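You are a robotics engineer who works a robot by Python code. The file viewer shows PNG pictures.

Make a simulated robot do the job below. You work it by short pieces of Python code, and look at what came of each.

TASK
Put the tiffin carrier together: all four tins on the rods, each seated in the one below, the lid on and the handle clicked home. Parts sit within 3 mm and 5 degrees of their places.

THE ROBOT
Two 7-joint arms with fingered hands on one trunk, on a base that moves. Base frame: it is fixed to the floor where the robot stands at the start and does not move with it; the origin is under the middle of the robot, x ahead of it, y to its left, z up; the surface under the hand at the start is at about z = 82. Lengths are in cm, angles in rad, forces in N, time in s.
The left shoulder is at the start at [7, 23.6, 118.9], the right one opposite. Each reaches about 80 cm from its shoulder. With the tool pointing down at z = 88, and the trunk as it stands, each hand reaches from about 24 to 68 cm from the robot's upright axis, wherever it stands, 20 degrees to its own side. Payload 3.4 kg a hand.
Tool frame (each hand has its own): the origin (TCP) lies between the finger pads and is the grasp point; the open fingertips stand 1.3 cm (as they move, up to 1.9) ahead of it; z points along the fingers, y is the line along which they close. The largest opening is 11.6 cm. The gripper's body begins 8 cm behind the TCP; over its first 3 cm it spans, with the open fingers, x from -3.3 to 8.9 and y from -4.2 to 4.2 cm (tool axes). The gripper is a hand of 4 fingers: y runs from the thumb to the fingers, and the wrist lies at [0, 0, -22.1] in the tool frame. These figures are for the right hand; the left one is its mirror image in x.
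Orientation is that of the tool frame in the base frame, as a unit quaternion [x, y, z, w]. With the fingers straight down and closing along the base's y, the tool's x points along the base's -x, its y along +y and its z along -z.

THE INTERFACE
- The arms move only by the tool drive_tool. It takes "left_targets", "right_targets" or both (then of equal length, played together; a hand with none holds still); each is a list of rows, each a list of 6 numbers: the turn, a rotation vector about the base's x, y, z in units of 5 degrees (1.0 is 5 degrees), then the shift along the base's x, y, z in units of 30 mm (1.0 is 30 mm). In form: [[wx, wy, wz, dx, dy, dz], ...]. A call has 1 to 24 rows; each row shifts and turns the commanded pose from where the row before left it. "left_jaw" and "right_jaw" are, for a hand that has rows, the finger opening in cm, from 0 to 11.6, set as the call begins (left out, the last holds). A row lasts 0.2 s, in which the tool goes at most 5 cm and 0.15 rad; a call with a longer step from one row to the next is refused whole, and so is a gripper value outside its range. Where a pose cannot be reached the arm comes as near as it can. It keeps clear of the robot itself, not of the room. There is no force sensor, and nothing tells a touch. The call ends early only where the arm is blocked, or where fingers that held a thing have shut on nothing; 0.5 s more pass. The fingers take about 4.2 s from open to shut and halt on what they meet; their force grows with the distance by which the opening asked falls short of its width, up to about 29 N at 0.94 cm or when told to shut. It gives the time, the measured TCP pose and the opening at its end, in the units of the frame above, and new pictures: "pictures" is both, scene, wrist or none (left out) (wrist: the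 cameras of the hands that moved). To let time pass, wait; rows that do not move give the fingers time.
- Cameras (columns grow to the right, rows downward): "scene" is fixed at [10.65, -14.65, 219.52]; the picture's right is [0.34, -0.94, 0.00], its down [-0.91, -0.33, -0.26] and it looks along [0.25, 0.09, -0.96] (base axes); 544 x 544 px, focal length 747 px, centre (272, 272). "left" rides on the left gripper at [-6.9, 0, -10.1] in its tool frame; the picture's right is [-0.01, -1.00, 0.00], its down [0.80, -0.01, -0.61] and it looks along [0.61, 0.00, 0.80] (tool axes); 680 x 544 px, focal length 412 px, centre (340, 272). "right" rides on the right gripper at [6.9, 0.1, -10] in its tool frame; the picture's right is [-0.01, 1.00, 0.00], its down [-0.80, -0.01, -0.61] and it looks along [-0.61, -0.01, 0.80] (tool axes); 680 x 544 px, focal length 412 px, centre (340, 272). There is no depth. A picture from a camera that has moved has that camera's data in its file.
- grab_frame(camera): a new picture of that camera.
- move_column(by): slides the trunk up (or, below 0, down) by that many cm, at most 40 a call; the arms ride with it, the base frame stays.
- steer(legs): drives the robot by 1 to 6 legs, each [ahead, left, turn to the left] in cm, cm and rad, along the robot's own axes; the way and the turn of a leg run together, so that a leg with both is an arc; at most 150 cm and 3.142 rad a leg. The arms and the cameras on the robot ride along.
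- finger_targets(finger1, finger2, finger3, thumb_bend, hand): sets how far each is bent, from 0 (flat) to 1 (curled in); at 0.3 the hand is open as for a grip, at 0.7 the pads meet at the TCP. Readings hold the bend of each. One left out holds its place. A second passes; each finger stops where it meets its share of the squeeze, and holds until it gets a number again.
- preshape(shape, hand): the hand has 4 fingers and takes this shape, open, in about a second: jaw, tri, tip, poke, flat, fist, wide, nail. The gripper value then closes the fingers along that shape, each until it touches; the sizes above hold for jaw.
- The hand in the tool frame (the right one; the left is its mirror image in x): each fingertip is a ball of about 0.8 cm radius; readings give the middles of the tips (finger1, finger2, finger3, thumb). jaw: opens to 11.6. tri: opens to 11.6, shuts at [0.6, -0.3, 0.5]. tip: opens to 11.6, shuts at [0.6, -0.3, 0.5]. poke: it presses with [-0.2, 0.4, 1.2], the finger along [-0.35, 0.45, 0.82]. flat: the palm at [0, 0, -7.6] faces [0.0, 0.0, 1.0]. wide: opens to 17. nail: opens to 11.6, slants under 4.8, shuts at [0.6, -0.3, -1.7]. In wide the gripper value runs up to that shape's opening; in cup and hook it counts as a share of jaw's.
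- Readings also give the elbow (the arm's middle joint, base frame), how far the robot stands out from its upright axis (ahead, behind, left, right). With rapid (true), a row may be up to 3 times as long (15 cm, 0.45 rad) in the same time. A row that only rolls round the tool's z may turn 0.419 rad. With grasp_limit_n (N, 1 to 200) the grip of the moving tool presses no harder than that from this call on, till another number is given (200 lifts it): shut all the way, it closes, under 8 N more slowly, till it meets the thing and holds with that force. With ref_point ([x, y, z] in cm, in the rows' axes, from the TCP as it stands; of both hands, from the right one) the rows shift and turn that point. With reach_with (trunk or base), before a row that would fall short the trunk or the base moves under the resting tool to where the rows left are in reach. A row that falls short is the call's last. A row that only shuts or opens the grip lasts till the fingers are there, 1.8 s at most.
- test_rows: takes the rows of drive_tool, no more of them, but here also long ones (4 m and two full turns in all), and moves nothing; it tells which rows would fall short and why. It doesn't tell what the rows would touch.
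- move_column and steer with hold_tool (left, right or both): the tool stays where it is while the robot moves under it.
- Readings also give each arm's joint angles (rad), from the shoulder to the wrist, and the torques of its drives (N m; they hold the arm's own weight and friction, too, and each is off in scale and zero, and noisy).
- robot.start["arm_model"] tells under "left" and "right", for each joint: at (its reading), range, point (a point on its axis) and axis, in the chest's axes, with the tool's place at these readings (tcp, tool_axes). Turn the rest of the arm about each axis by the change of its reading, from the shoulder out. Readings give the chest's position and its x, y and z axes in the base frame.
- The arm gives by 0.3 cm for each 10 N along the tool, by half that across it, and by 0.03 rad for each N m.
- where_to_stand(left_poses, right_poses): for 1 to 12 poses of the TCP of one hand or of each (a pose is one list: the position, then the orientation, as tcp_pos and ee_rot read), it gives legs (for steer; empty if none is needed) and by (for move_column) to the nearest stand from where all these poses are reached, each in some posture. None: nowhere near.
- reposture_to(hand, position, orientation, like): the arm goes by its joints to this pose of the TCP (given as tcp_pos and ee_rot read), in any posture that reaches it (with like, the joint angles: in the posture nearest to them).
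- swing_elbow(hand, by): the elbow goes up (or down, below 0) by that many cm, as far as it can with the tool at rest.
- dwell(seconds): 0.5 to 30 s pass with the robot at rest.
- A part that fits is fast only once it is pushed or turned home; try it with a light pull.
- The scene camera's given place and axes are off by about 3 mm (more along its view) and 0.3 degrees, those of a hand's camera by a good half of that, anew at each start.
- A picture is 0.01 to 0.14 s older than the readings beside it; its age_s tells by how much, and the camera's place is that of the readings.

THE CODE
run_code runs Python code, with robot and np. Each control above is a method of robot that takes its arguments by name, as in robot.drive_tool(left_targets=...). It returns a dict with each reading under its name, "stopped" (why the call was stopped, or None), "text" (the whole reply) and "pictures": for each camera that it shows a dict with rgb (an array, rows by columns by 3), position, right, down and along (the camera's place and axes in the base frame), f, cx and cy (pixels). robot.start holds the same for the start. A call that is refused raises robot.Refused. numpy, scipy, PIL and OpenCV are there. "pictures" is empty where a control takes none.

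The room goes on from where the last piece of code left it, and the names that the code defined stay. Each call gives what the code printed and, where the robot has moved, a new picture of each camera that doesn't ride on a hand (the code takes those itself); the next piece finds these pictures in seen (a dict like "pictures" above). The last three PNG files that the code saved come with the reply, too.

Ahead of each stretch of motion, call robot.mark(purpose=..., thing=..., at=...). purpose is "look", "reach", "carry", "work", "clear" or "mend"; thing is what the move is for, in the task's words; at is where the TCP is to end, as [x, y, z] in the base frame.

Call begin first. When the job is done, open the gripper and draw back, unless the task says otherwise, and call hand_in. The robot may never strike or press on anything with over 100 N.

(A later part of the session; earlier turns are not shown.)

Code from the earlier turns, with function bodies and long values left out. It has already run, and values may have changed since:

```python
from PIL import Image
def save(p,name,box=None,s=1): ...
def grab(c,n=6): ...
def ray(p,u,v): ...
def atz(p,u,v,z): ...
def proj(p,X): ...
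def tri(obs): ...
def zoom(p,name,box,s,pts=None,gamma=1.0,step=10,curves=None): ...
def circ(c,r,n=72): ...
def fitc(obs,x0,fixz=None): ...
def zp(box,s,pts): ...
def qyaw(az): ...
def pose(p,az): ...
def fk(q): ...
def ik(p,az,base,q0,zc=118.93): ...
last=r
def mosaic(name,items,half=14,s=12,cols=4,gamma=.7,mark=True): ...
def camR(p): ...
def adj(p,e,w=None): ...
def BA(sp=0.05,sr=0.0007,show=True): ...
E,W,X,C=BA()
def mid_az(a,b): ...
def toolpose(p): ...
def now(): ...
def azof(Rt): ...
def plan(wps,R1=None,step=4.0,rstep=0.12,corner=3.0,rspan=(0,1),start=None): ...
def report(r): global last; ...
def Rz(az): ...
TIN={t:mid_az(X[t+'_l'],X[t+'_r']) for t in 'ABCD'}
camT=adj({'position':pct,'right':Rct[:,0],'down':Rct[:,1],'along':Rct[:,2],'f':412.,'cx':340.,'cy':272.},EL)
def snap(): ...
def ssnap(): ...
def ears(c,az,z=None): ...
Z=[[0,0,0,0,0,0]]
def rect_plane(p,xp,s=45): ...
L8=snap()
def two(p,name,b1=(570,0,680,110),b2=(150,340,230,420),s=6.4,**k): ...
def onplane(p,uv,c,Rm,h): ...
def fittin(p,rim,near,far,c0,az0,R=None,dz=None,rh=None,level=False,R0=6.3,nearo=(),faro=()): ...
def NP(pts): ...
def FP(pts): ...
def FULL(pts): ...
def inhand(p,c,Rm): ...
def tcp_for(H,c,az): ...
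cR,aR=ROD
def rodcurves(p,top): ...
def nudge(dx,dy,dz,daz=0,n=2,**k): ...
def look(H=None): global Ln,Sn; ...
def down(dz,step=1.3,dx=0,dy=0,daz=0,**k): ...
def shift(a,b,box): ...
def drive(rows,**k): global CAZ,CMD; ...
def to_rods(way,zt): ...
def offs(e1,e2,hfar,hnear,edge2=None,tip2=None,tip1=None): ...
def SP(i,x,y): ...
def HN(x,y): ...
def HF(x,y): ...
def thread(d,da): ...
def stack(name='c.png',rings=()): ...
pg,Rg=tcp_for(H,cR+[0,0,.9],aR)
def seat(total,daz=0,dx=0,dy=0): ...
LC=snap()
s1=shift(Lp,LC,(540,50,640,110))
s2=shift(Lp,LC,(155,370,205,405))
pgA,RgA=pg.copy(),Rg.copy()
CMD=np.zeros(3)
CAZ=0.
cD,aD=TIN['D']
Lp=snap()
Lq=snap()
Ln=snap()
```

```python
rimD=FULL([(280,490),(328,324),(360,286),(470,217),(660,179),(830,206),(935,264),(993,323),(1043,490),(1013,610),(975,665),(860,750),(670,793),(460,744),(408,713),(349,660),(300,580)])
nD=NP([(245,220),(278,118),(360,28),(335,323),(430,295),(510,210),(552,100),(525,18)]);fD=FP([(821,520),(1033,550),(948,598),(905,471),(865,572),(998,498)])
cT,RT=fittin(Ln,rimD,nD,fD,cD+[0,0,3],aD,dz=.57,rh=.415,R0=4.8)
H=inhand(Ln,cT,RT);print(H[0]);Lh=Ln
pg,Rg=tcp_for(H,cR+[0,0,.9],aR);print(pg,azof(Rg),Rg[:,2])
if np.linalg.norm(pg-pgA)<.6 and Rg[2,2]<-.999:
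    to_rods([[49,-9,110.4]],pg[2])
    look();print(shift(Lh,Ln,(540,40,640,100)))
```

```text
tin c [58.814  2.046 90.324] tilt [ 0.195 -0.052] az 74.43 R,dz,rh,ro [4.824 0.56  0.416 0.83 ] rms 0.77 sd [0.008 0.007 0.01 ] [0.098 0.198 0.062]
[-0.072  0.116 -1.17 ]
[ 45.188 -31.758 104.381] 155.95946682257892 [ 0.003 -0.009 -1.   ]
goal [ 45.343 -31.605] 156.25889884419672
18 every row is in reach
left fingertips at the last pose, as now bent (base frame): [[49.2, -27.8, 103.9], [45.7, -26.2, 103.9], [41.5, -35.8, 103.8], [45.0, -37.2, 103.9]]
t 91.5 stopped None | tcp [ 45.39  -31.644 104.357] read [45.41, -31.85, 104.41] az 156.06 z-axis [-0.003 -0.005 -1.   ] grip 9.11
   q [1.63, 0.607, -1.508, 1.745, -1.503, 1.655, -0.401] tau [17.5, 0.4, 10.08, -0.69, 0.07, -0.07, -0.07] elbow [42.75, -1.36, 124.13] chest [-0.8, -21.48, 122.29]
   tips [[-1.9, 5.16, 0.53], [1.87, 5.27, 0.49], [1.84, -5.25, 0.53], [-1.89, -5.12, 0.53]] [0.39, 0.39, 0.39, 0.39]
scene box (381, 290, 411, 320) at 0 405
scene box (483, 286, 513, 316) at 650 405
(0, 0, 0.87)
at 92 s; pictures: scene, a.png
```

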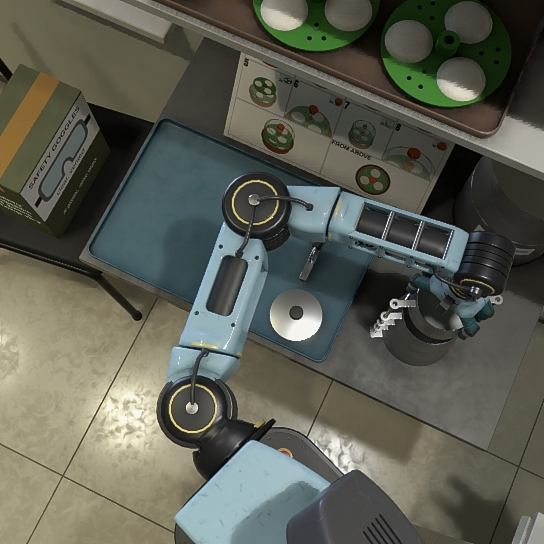

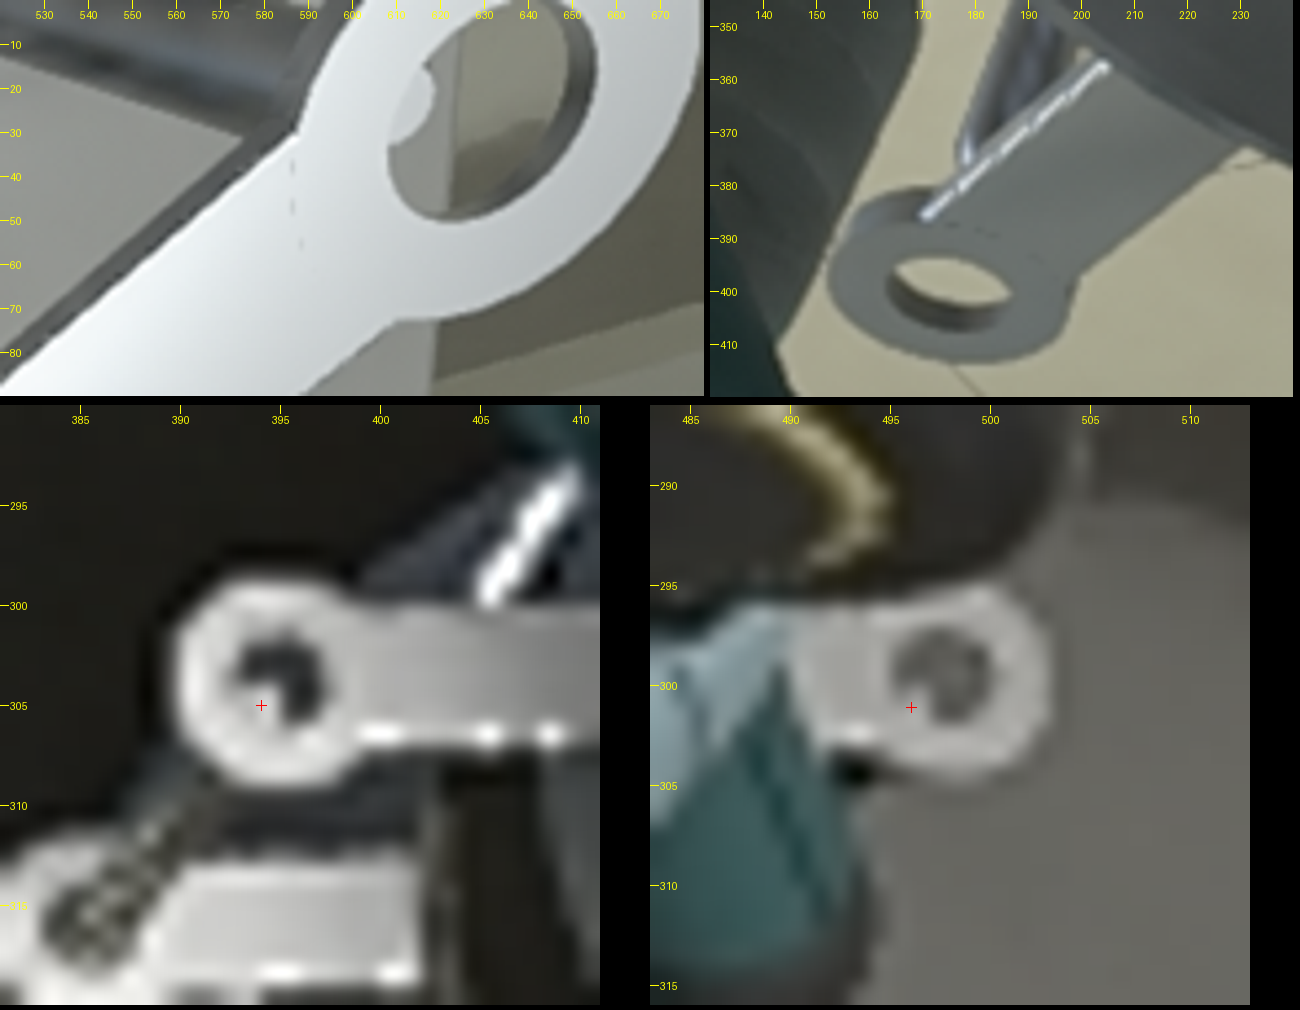

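```python
d,da=offs(SP(1,277,681),SP(2,943,677),HF(949,294),HN(492,110),edge2=HN(243,138),tip2=HN(395,100))
if np.linalg.norm(d[:2])<.15 and abs(da)<.7:
    Lp=Ln;thread(d*.6,da*.5);look();s1=shift(Lp,Ln,(540,50,640,110));s2=shift(Lp,Ln,(168,355,225,392));print(s1,s2)
    Image.open('a.png').save('b.png')
    if max(map(abs,s1[:2]+s2[:2]))<=2:
        Lp=Ln
        seat(cR[2]+d[2]-2.1-100.57)
        look();print(shift(Lp,Ln,(540,50,640,110)),shift(Lp,Ln,(155,370,205,405)))
        stack()
```

```text
cam fix [-0.175 -0.115 -0.039  0.001] res [-1.2 -0.8 -0.3  0.4  1.3 -0.5 -0.2 -0.2  0.3  0.2  0.6]
e1 [ 0.021 -0.03   0.884] e2 [0.068 0.006 0.789] mid [ 0.045 -0.012  0.837] daz 0.2009516457907523
t 93.2 stopped None | tcp [ 45.329 -31.601 102.322] read [45.23, -31.74, 102.37] az 156.14 z-axis [-0.002 -0.003 -1.   ] grip 9.15
   q [1.595, 0.613, -1.531, 1.759, -1.539, 1.618, -0.398] tau [16.84, -0.36, 9.99, -0.62, 0.13, 0.0, 0.03] elbow [42.75, -1.15, 123.15] chest [-0.8, -21.48, 122.29]
   tips [[-1.9, 5.16, 0.53], [1.87, 5.27, 0.49], [1.84, -5.25, 0.53], [-1.89, -5.12, 0.53]] [0.39, 0.39, 0.39, 0.39]
scene box (381, 290, 411, 320) at 0 405
scene box (483, 286, 513, 316) at 650 405
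(0, 0, 0.98) (0, 0, 0.97)
t 94.8 stopped None | tcp [ 45.378 -31.625  99.662] read [45.34, -31.82, 99.61] az 156.15 z-axis [-0.002 -0.004 -1.   ] grip 9.15
   q [1.55, 0.614, -1.56, 1.759, -1.587, 1.569, -0.4] tau [15.25, 0.51, 8.63, -0.7, 0.21, 0.14, 0.0] elbow [42.89, -0.99, 122.0] chest [-0.83, -21.49, 122.3]
   tips [[-1.9, 5.16, 0.53], [1.87, 5.27, 0.49], [1.84, -5.25, 0.53], [-1.86, -5.08, 0.53]] [0.39, 0.39, 0.39, 0.39]
scene box (381, 290, 411, 320) at 0 405
scene box (483, 286, 513, 316) at 650 405
(1, 1, 0.99) (0, 0, 0.97)
at 95 s; pictures: scene, b.png, a.png, c.png
```

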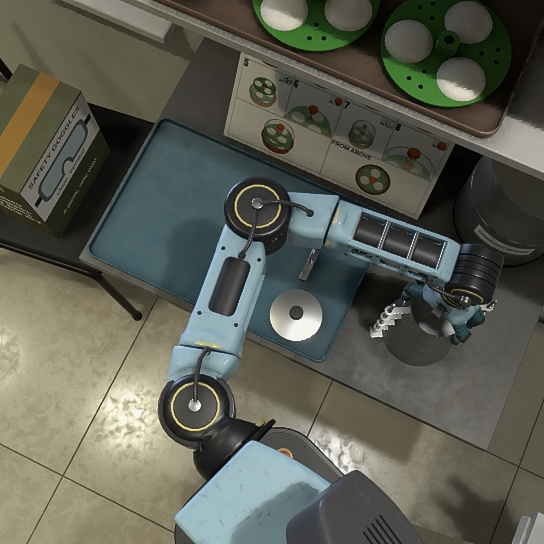

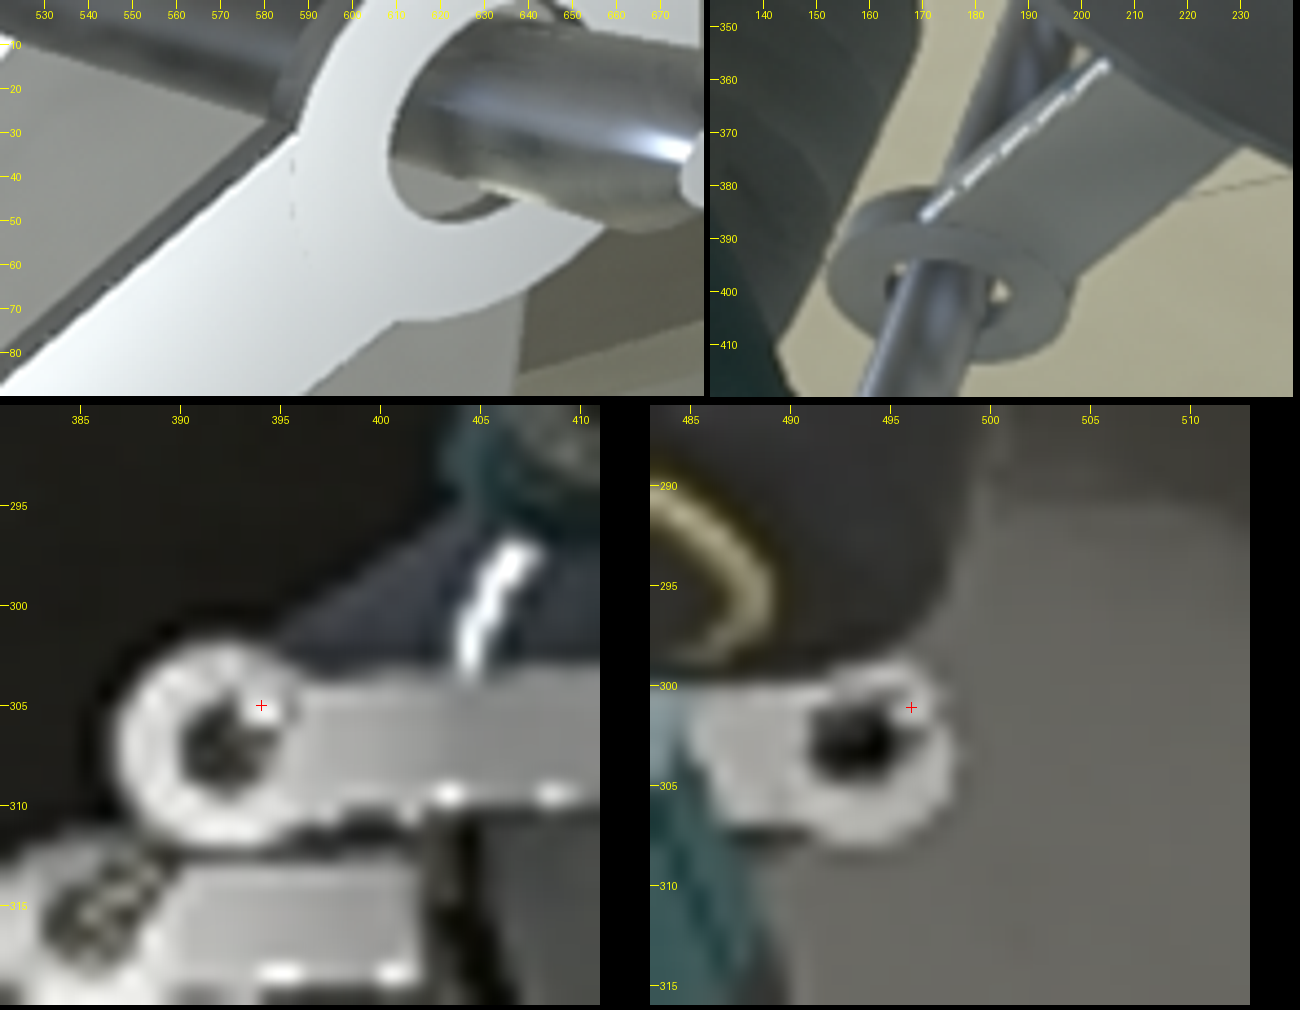

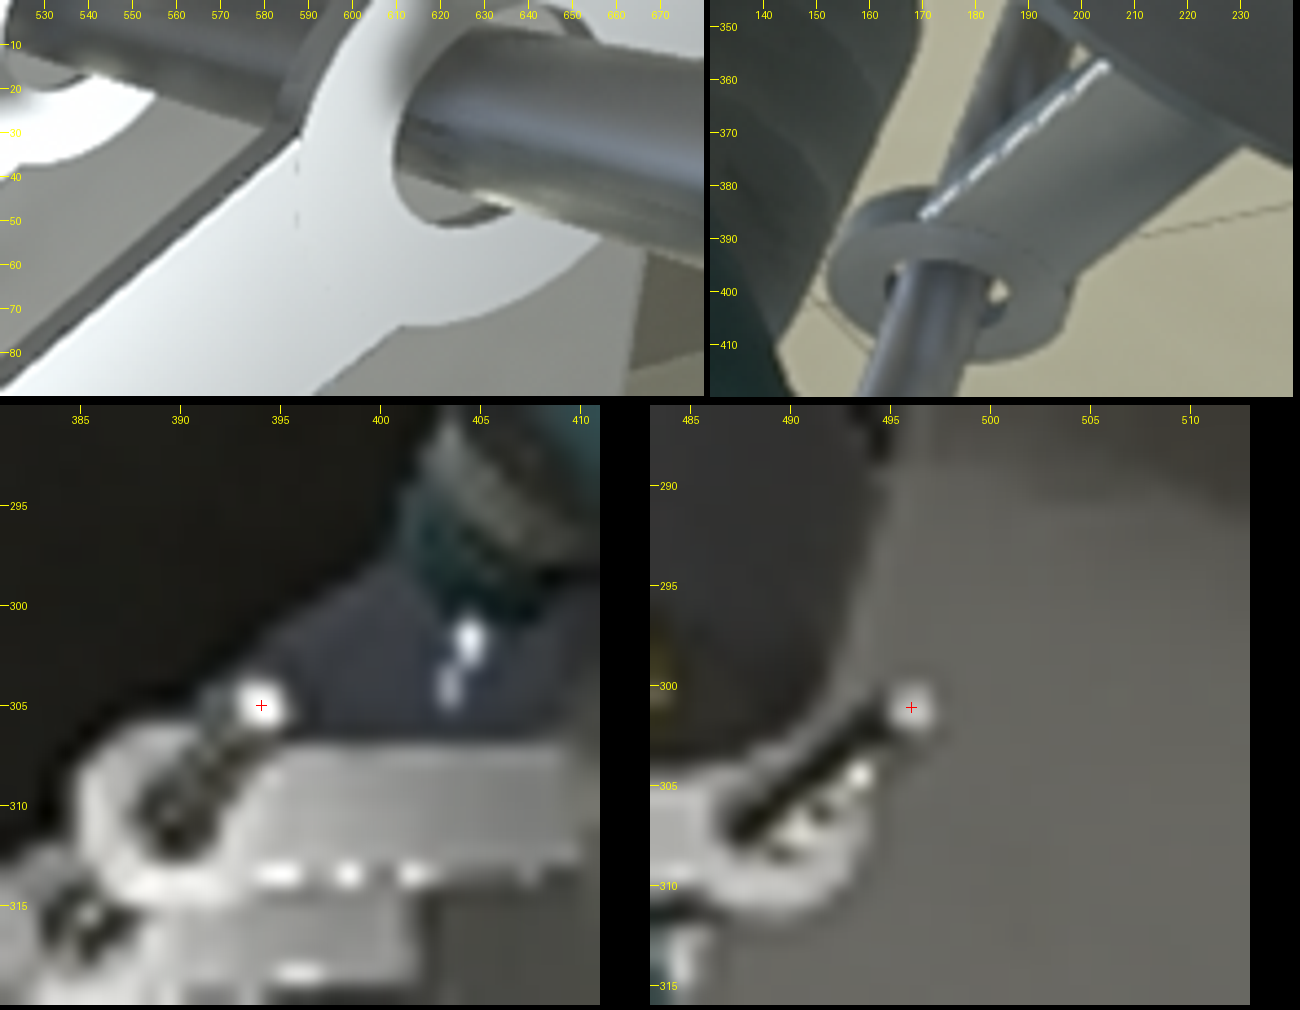

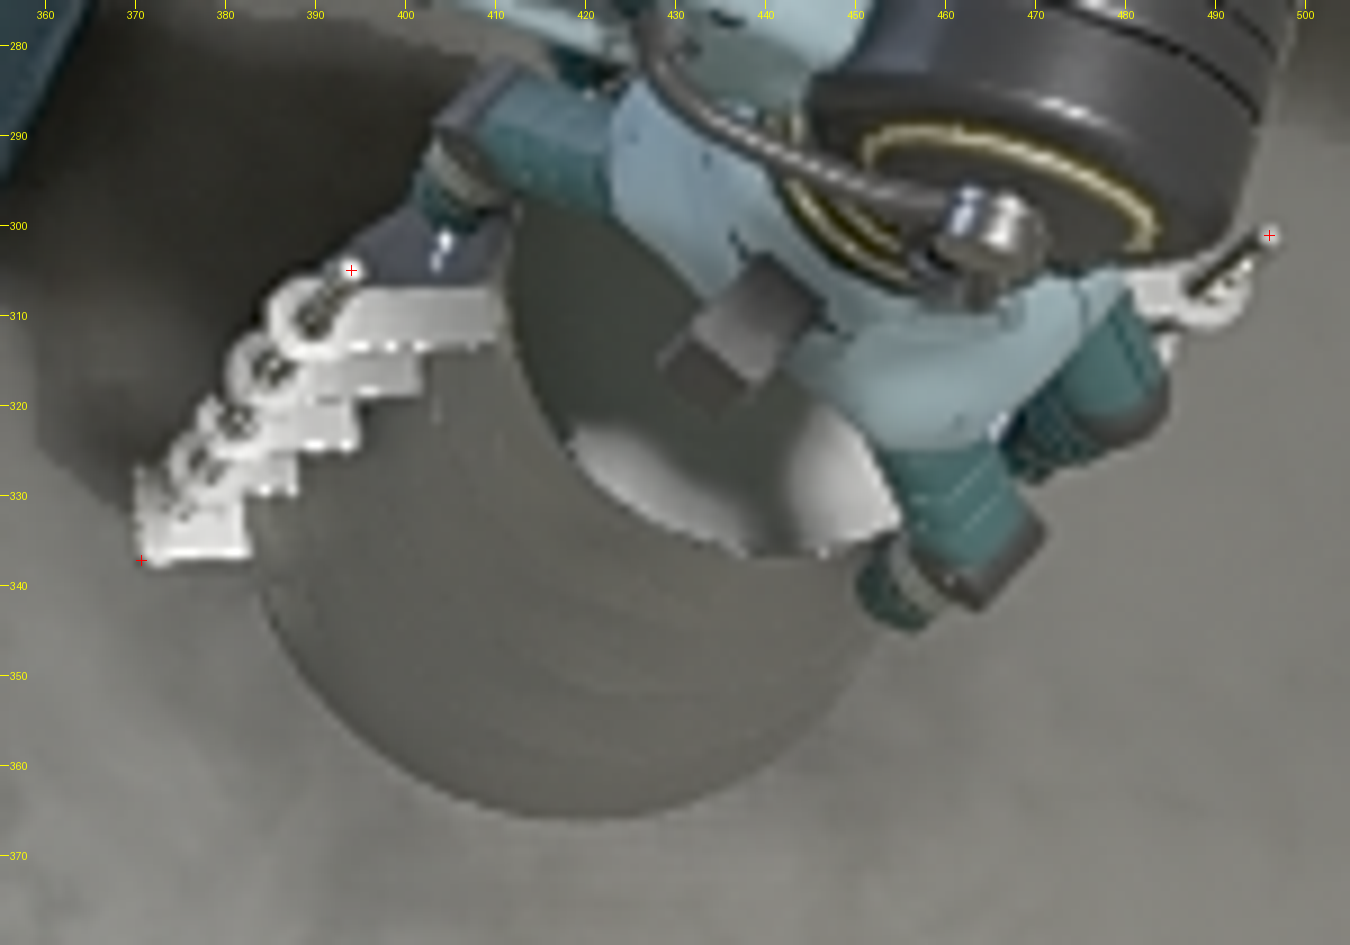

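```python
lidL=zp((420,0),5,[(156,1070),(200,950),(320,835),(490,789),(630,838),(185,1170),(340,1263),(520,1215),(640,1125)])
lidR=zp((440,0),5,[(222,0),(160,130),(142,250),(190,410),(355,480),(560,400),(690,230),(723,80)])
lidS=zp((240,170),6,[(178,870),(338,713),(494,870),(335,1027),(225,760),(448,760),(448,980),(222,980)])
print('lid rim',fitc([(C['L0'],lidL),(C['R0'],lidR),(C['S'],lidS)],[40,-9,83,4.8]))
k=X['knob']
ims=[]
for p in (C['L0'],C['R0'],C['L1']):
    u,v=proj(p,k-[0,0,.6]);b=(int(u)-28,int(v)-28,int(u)+28,int(v)+28)
    ims.append(zoom(p,None,b,8,gamma=.6,curves=[proj(p,circ(k,1.25,24)),proj(p,circ(k-[0,0,1.0],1.25,24))]))
    ims.append(zoom(p,None,b,8,gamma=.6))
o=Image.new('RGB',(1350,900))
for i,im in enumerate(ims): o.paste(im,((i//2)*450,(i%2)*450))
o.save('a.png')
zoom(L8,'b.png',(500,0,680,160),6,gamma=1.2)
```

```text
lid rim (array([40.21 , -9.197, 83.114,  4.956]), np.float64(0.05355291027409227))
at 95 s; pictures: a.png, b.png
```

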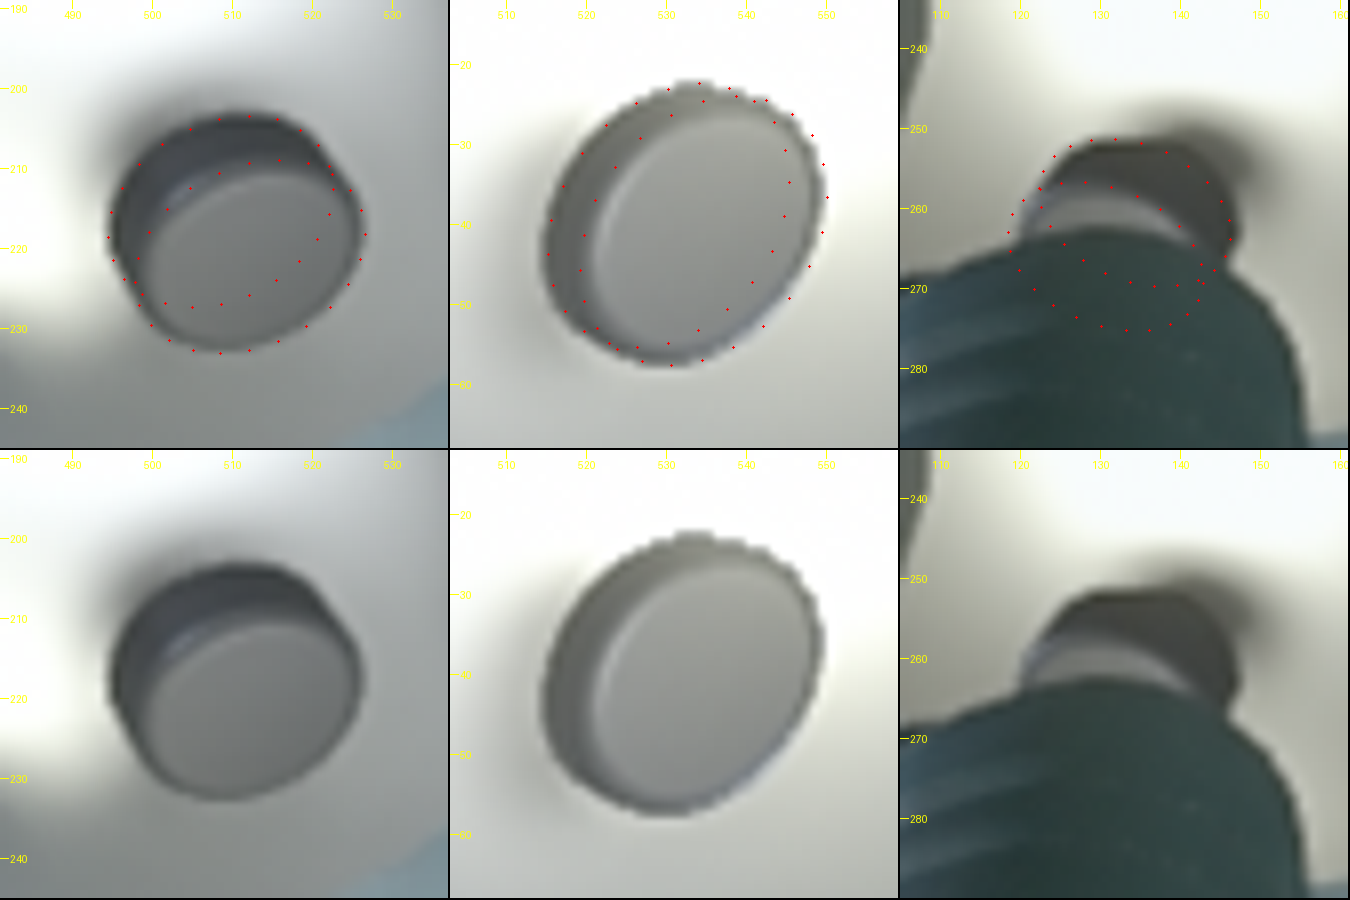

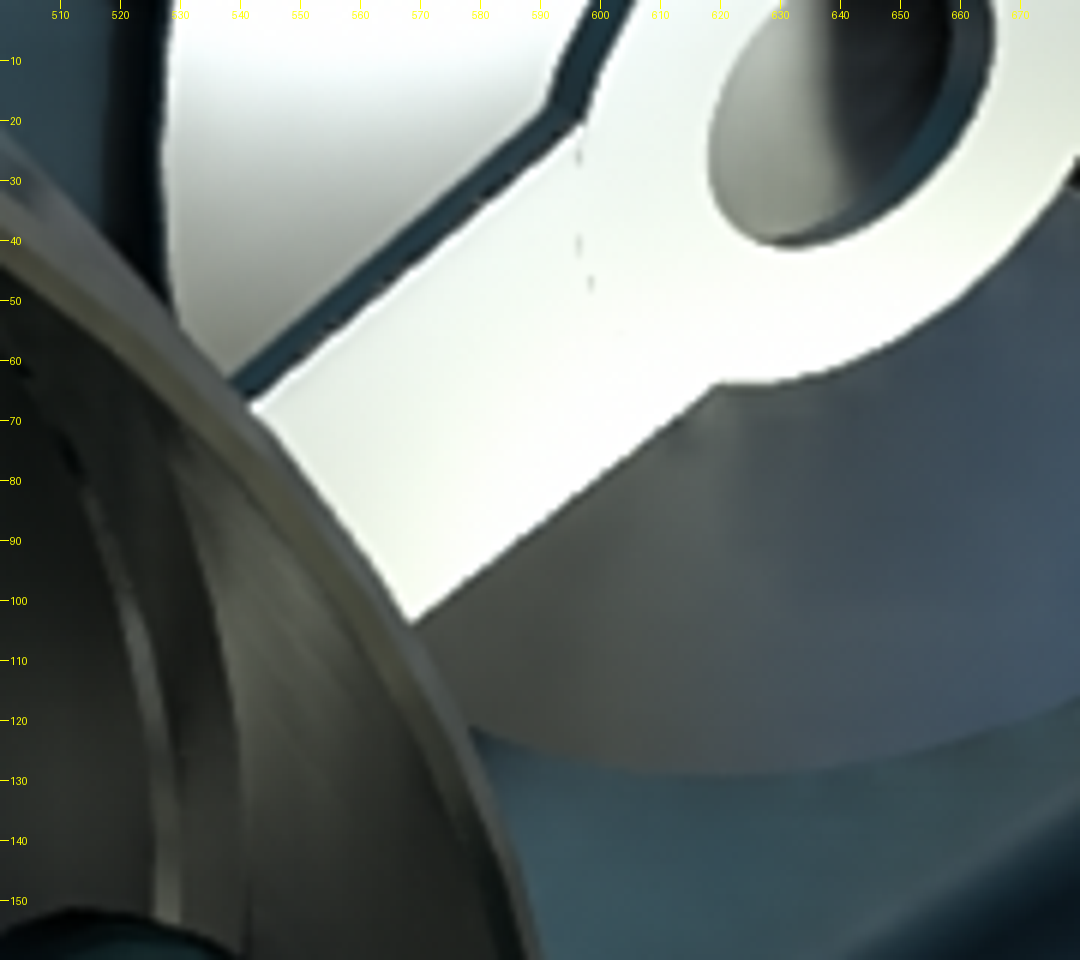

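```python
robot.mark(purpose="clear",thing="smallest tin",at=[45.3,-31.6,108.5])
Lp=Ln
drive(Z,left_jaw=11.3)
LD=snap();print(shift(Lp,LD,(540,50,640,110)),shift(Lp,LD,(155,370,205,405)))
pgA,RgA=pg.copy(),Rg.copy();CMD=np.zeros(3);CAZ=0.
if last['left_grip_width']>10.8:
    drive([[0,0,0,0,0,.5],[0,0,0,0,0,1.0],[0,0,0,0,0,1.0],[0,0,0,0,0,.5]])
    Ltop=snap()
    robot.mark(purpose="reach",thing="lid",at=[39.8,-8.8,85.45])
    report(robot.preshape(shape='tri',hand='left'))
    kn=np.array([40.2,-9.19,85.39])
    pk=kn-Rz(156)@np.array([-.6,-.3,0])
    rows=plan([[pk[0]+1,-12,108],[pk[0],pk[1],100],[pk[0],pk[1],88.5]],Rz(156),corner=3)
    t=robot.test_rows(left_targets=rows)['text'];print(len(rows),t)
    if 'every row' in t:
        drive(rows,left_jaw=4.0)
        Ln=snap();Sn=ssnap();SD=Sn
        zoom(Ln,'a.png',(0,0,680,544),2,step=20,gamma=.8,curves=[proj(Ln,circ(kn,1.25,24)),proj(Ln,circ([40.21,-9.2,83.11],4.95))])
        zoom(Ltop,'b.png',(0,0,680,544),2,step=20,gamma=.8,pts=proj(Ltop,[X['rod1t'],X['rod2t']]),curves=[proj(Ltop,circ([cR[0],cR[1],101.28],4.82))])
        stack(rings=[(101.28,4.82)])
```

```text
t 95.8 stopped None | tcp [ 45.45  -31.696  99.435] read [45.22, -31.73, 99.56] az 156.13 z-axis [-0.003 -0.001 -1.   ] grip 11.5
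   q [1.548, 0.614, -1.56, 1.759, -1.587, 1.569, -0.4] tau [16.76, -0.16, 9.56, -0.34, 0.09, -0.04, -0.01] elbow [42.89, -0.99, 122.0] chest [-0.81, -21.47, 122.29]
   tips [[-2.0, 6.49, 0.47], [1.96, 6.39, 0.52], [1.88, -6.42, 0.56], [-1.91, -6.5, 0.52]] [0.31, 0.31, 0.31, 0.3]
(3, 1, 1.0) (0, 1, 0.78)
t 97.1 stopped None | tcp [ 45.268 -31.696 108.588] read [45.31, -31.7, 108.59] az 156.08 z-axis [-0.003 -0.005 -1.   ] grip 11.39
   q [1.716, 0.597, -1.482, 1.719, -1.422, 1.717, -0.405] tau [17.07, -0.42, 9.52, -1.41, 0.13, 0.02, 0.01] elbow [42.81, -1.47, 125.91] chest [-0.78, -21.52, 122.12]
   tips [[-2.0, 6.49, 0.47], [1.96, 6.39, 0.52], [1.91, -6.34, 0.42], [-1.88, -6.44, 0.56]] [0.31, 0.31, 0.31, 0.31]
t 98.0 stopped None | tcp [ 45.269 -31.69  108.579] read [45.32, -31.69, 108.58] az 156.09 z-axis [-0.003 -0.004 -1.   ] grip 11.57
   q [1.716, 0.595, -1.482, 1.719, -1.422, 1.717, -0.405] tau [16.51, -0.29, 9.16, -1.12, 0.19, -0.06, 0.0] elbow [42.81, -1.47, 125.91] chest [-0.77, -21.52, 122.12]
   tips [[-1.87, 6.6, 0.41], [1.87, 6.64, 0.52], [1.81, -6.6, 0.44], [-1.83, -6.54, 0.53]] [0.3, 0.3, 0.3, 0.27]
12 every row is in reach
left fingertips at the last pose, as now bent (base frame): [[44.2, -3.5, 88.0], [40.8, -1.9, 87.9], [35.4, -14.0, 88.0], [38.9, -15.5, 87.9]]
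t 101.3 stopped None | tcp [39.917 -8.62  88.537] read [39.88, -8.7, 88.52] az 156.06 z-axis [-0.    -0.002 -1.   ] grip 4.01
   q [1.241, 1.473, -1.681, 2.36, -1.915, 1.29, -0.607] tau [8.13, 2.37, 7.48, 0.25, 0.11, -0.03, 0.0] elbow [31.51, 19.31, 119.77] chest [-0.89, -21.37, 122.18]
   tips [[-1.83, 2.78, 0.47], [1.92, 2.79, 0.44], [1.95, -2.8, 0.42], [-1.95, -2.82, 0.34]] [0.56, 0.56, 0.56, 0.56]
at 101 s; pictures: scene, a.png, b.png, c.png
```

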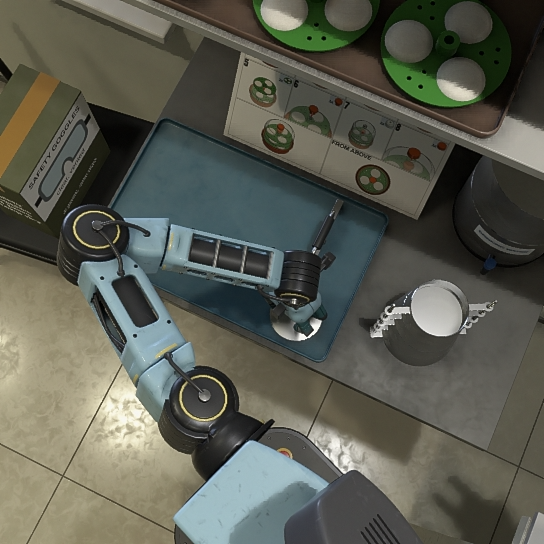

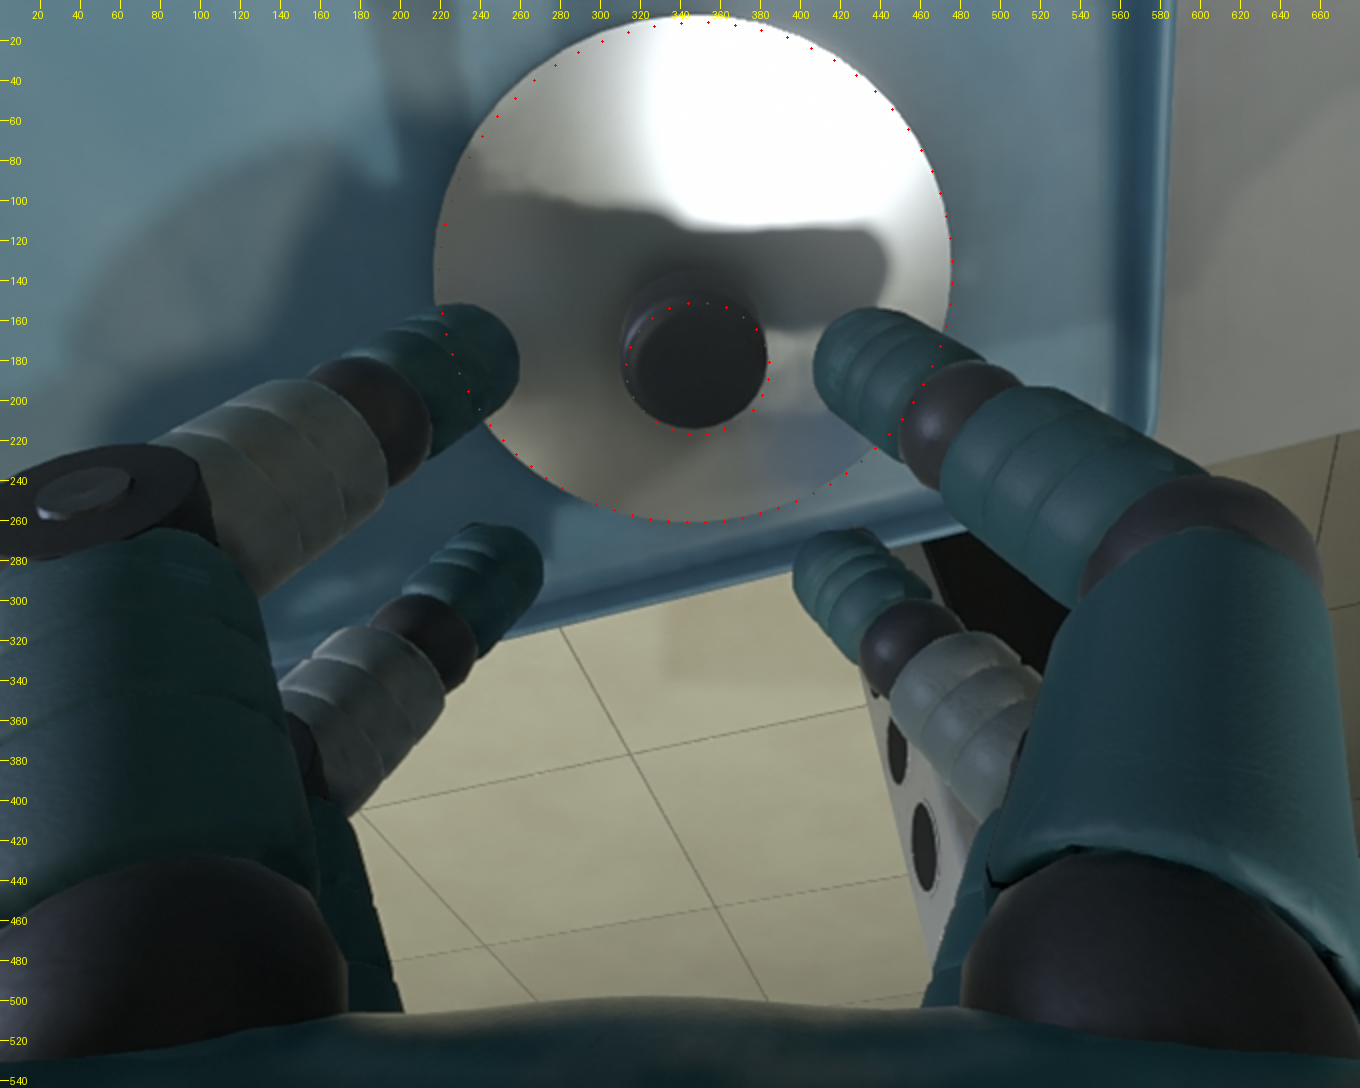

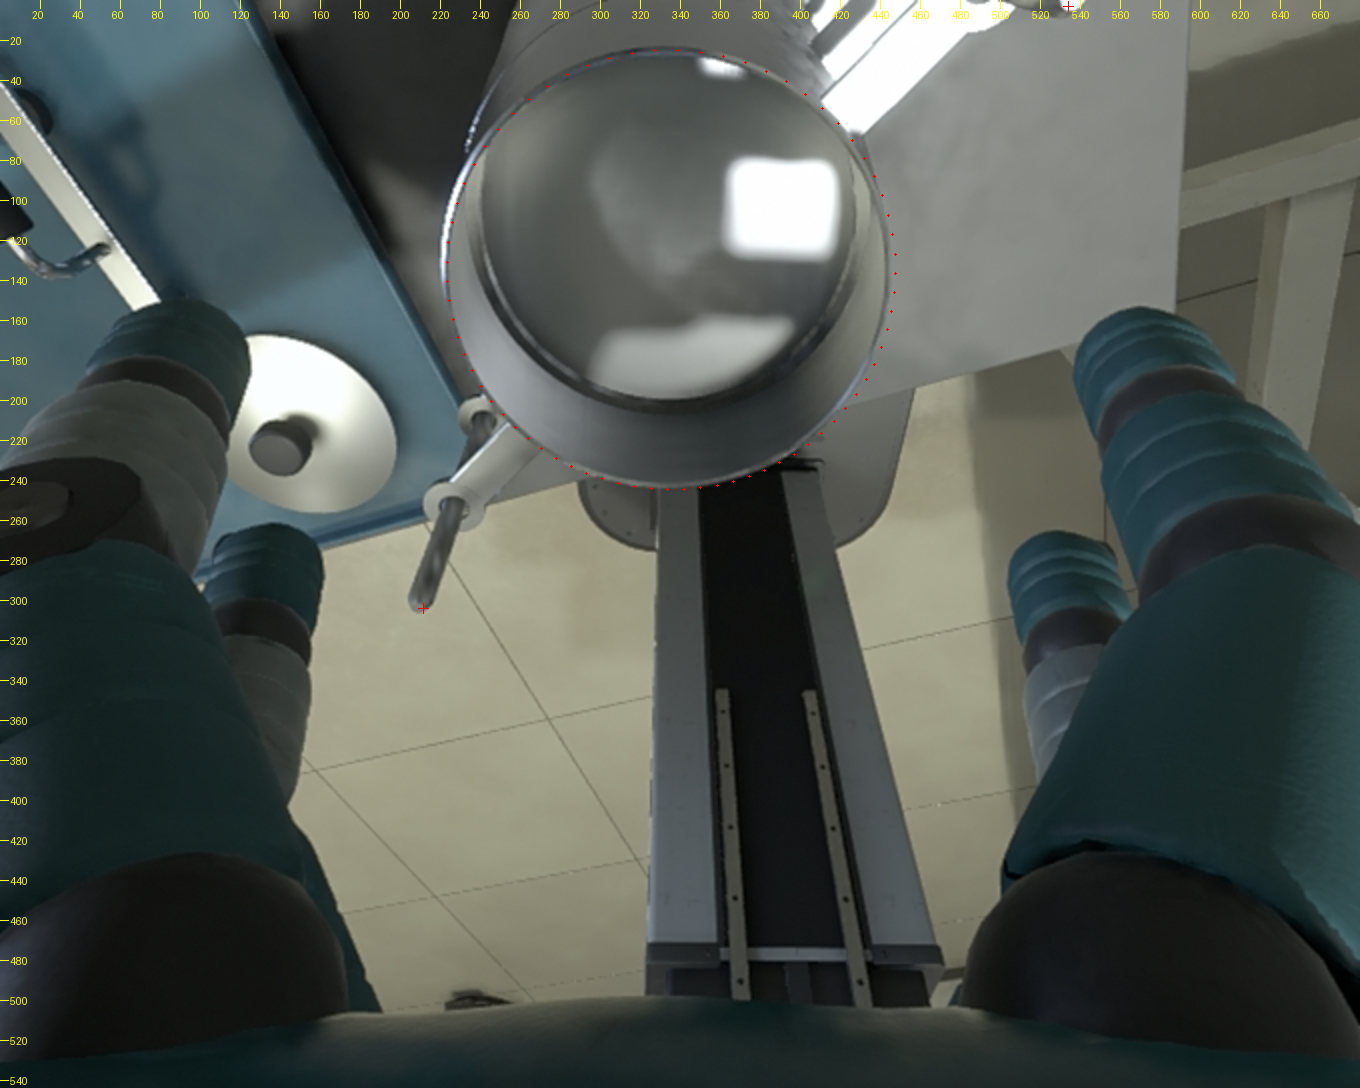

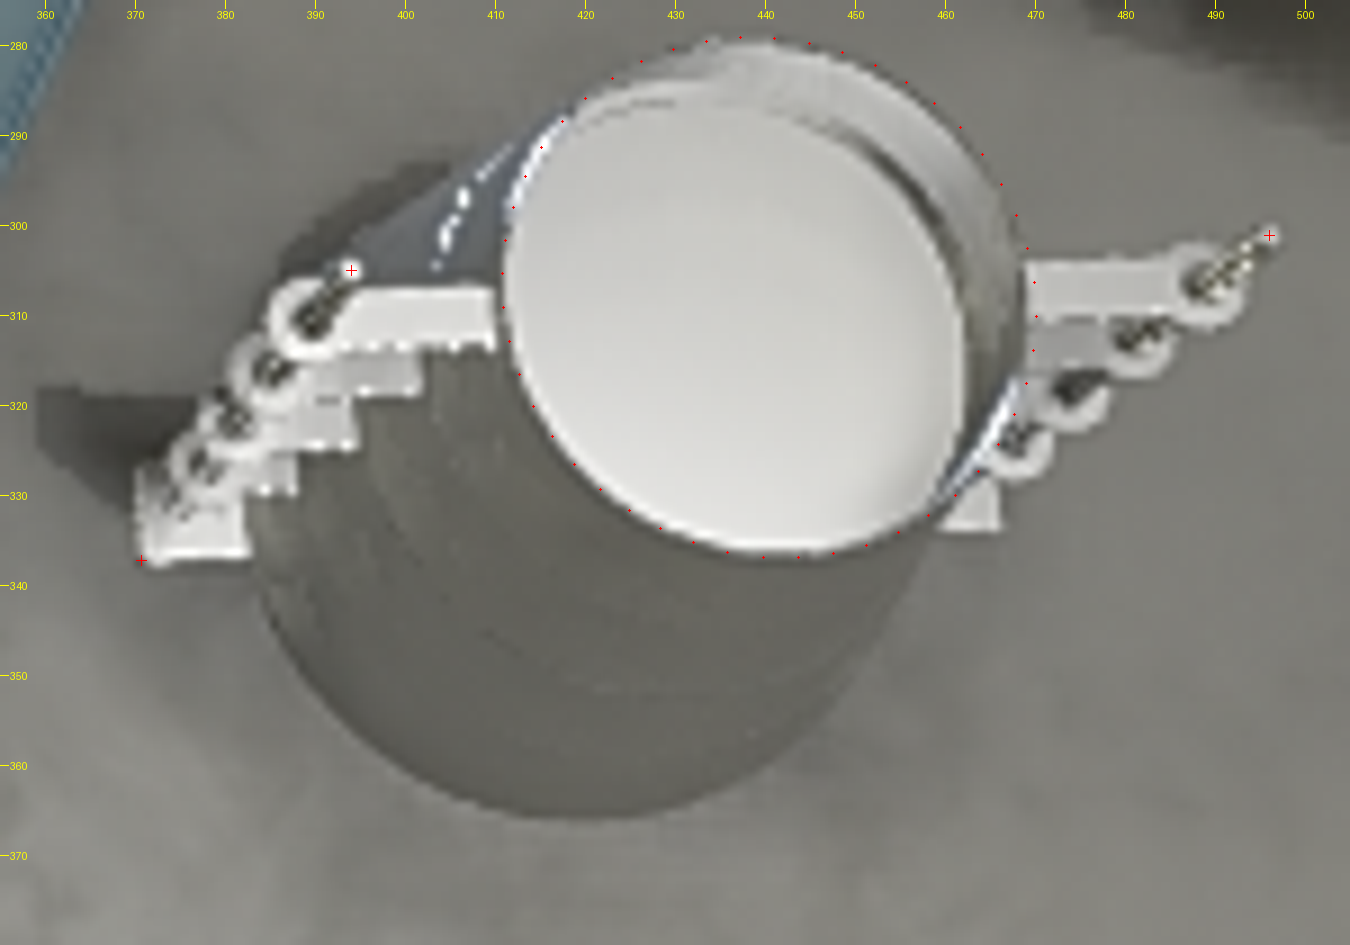

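```python
lid1=FULL([(433,265),(470,145),(560,48),(693,14),(830,52),(915,135),(952,265),(700,522),(820,494),(560,490),(482,420)])
fl,_=fitc([(Ln,lid1)],[40,-9,83.11,4.95],83.11);print(fl,_)
print(proj(camT,[[-1.9,2.8,.42],[-1.9,-2.8,.42],[1.9,2.8,.42],[1.9,-2.8,.42]]))
kn=np.array([fl[0],fl[1],85.39])
pk=kn-Ln['tR']@np.array([-1.9,0,0]);pk[2]=85.42;print(pk)
robot.mark(purpose="reach",thing="lid",at=[float(v) for v in pk])
drive(plan([[pk[0],pk[1],86.8],pk],step=1.3,corner=.8))
Ln=snap();Llid0=Ln
zoom(Ln,'a.png',(0,0,680,544),2,step=20,gamma=.6,pts=proj(camT,[[-1.9,2.8,.42],[-1.9,-2.8,.42],[1.9,2.8,.42],[1.9,-2.8,.42],[-1.9,0,.03]]),curves=[proj(camT,circ([-1.9,0,.03],1.25,24)),proj(camT,circ([-1.9,0,2.31],4.98))])
```

```text
[40.264 -9.168 83.11   5.018] 0.03632306928106297
[[236.008 182.488]
 [439.062 184.172]
 [252.552 288.271]
 [421.084 289.315]]
[38.527 -8.397 85.42 ]
t 102.6 stopped None | tcp [38.486 -8.382 85.429] read [38.48, -8.52, 85.4] az 156.08 z-axis [-0.    -0.001 -1.   ] grip 4.01
   q [1.274, 1.445, -1.847, 2.347, -2.019, 1.203, -0.553] tau [6.92, 1.55, 7.08, 0.64, 0.01, -0.09, 0.04] elbow [32.01, 18.75, 119.63] chest [-0.79, -21.32, 122.18]
   tips [[-1.83, 2.78, 0.47], [1.92, 2.79, 0.44], [1.95, -2.8, 0.42], [-1.95, -2.82, 0.34]] [0.56, 0.56, 0.56, 0.56]
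at 103 s; pictures: scene, a.png
```

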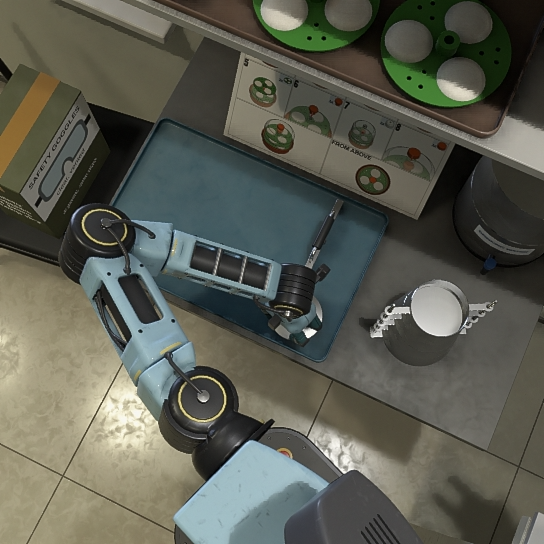

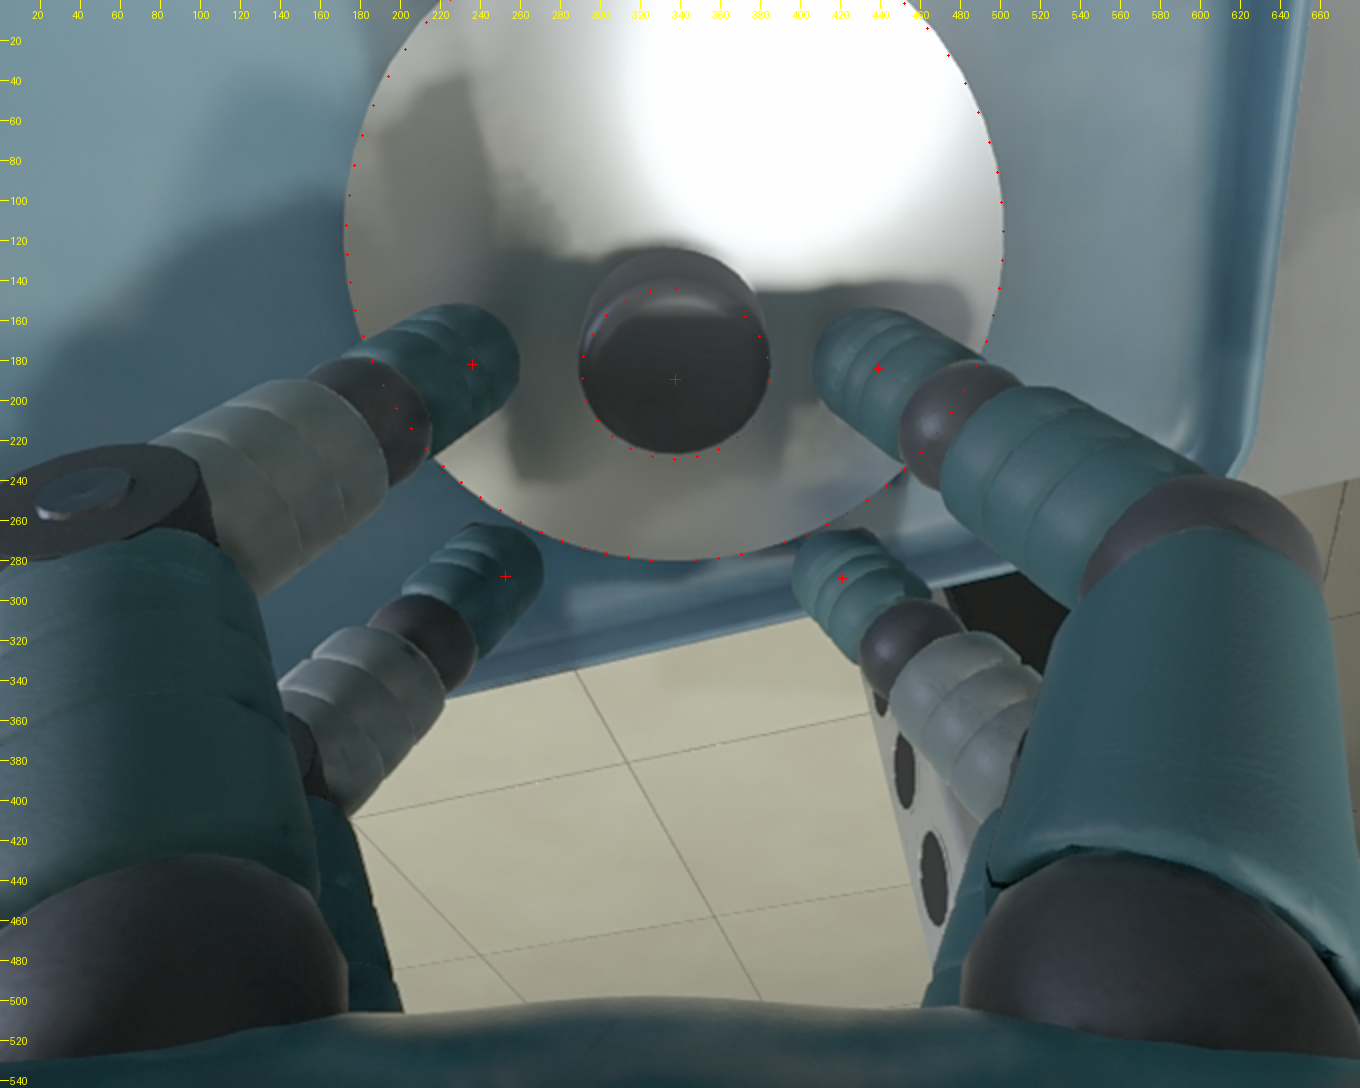

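```python
drive([[0,0,0,0,0,-.035]]+Z*4,left_jaw=1.3,grasp_limit_n=12)
Lq=snap()
zoom(Lq,'a.png',(0,0,680,544),2,step=20,gamma=.6,curves=[proj(camT,circ([-1.9,0,-.07],1.25,24)),proj(camT,circ([-1.9,0,2.21],4.98))])
if last['left_fingertips'][0][1]-last['left_fingertips'][3][1]>3.5:
    robot.mark(purpose="carry",thing="lid",at=[43.6,-30.9,103.6])
    drive([[0,0,0,0,0,.1],[0,0,0,0,0,.25],[0,0,0,0,0,.35],[0,0,0,0,0,.3]])
    Ln=snap()
    zoom(Ln,'b.png',(0,0,680,544),2,step=20,gamma=.6,curves=[proj(camT,circ([-1.9,0,-.07],1.25,24)),proj(camT,circ([-1.9,0,2.21],4.98))])
```

```text
t 103.8 stopped None | tcp [38.535 -8.388 85.211] read [38.46, -8.41, 85.18] az 156.14 z-axis [-0. -0. -1.] grip 2.2
   q [1.271, 1.442, -1.848, 2.342, -2.023, 1.197, -0.553] tau [7.99, 1.83, 7.84, 0.56, 0.09, -0.04, -0.01] elbow [31.91, 18.82, 119.68] chest [-0.8, -21.32, 122.18]
   tips [[-1.94, 1.77, 0.46], [1.9, 0.53, -0.14], [1.88, -0.71, 0.04], [-1.88, -1.83, 0.38]] [0.64, 0.73, 0.72, 0.62]
t 105.1 stopped None | tcp [38.415 -8.303 88.163] read [38.38, -8.48, 88.16] az 156.08 z-axis [ 0.001 -0.001 -1.   ] grip 2.19
   q [1.312, 1.492, -1.792, 2.403, -1.951, 1.271, -0.574] tau [7.89, 2.07, 7.79, 0.69, 0.15, -0.05, -0.04] elbow [31.33, 19.39, 120.33] chest [-0.8, -21.31, 122.18]
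   tips [[-1.94, 1.77, 0.46], [1.89, 0.44, 0.05], [1.88, -0.71, 0.04], [-1.88, -1.83, 0.38]] [0.64, 0.72, 0.72, 0.62]
at 105 s; pictures: scene, a.png, b.png
```

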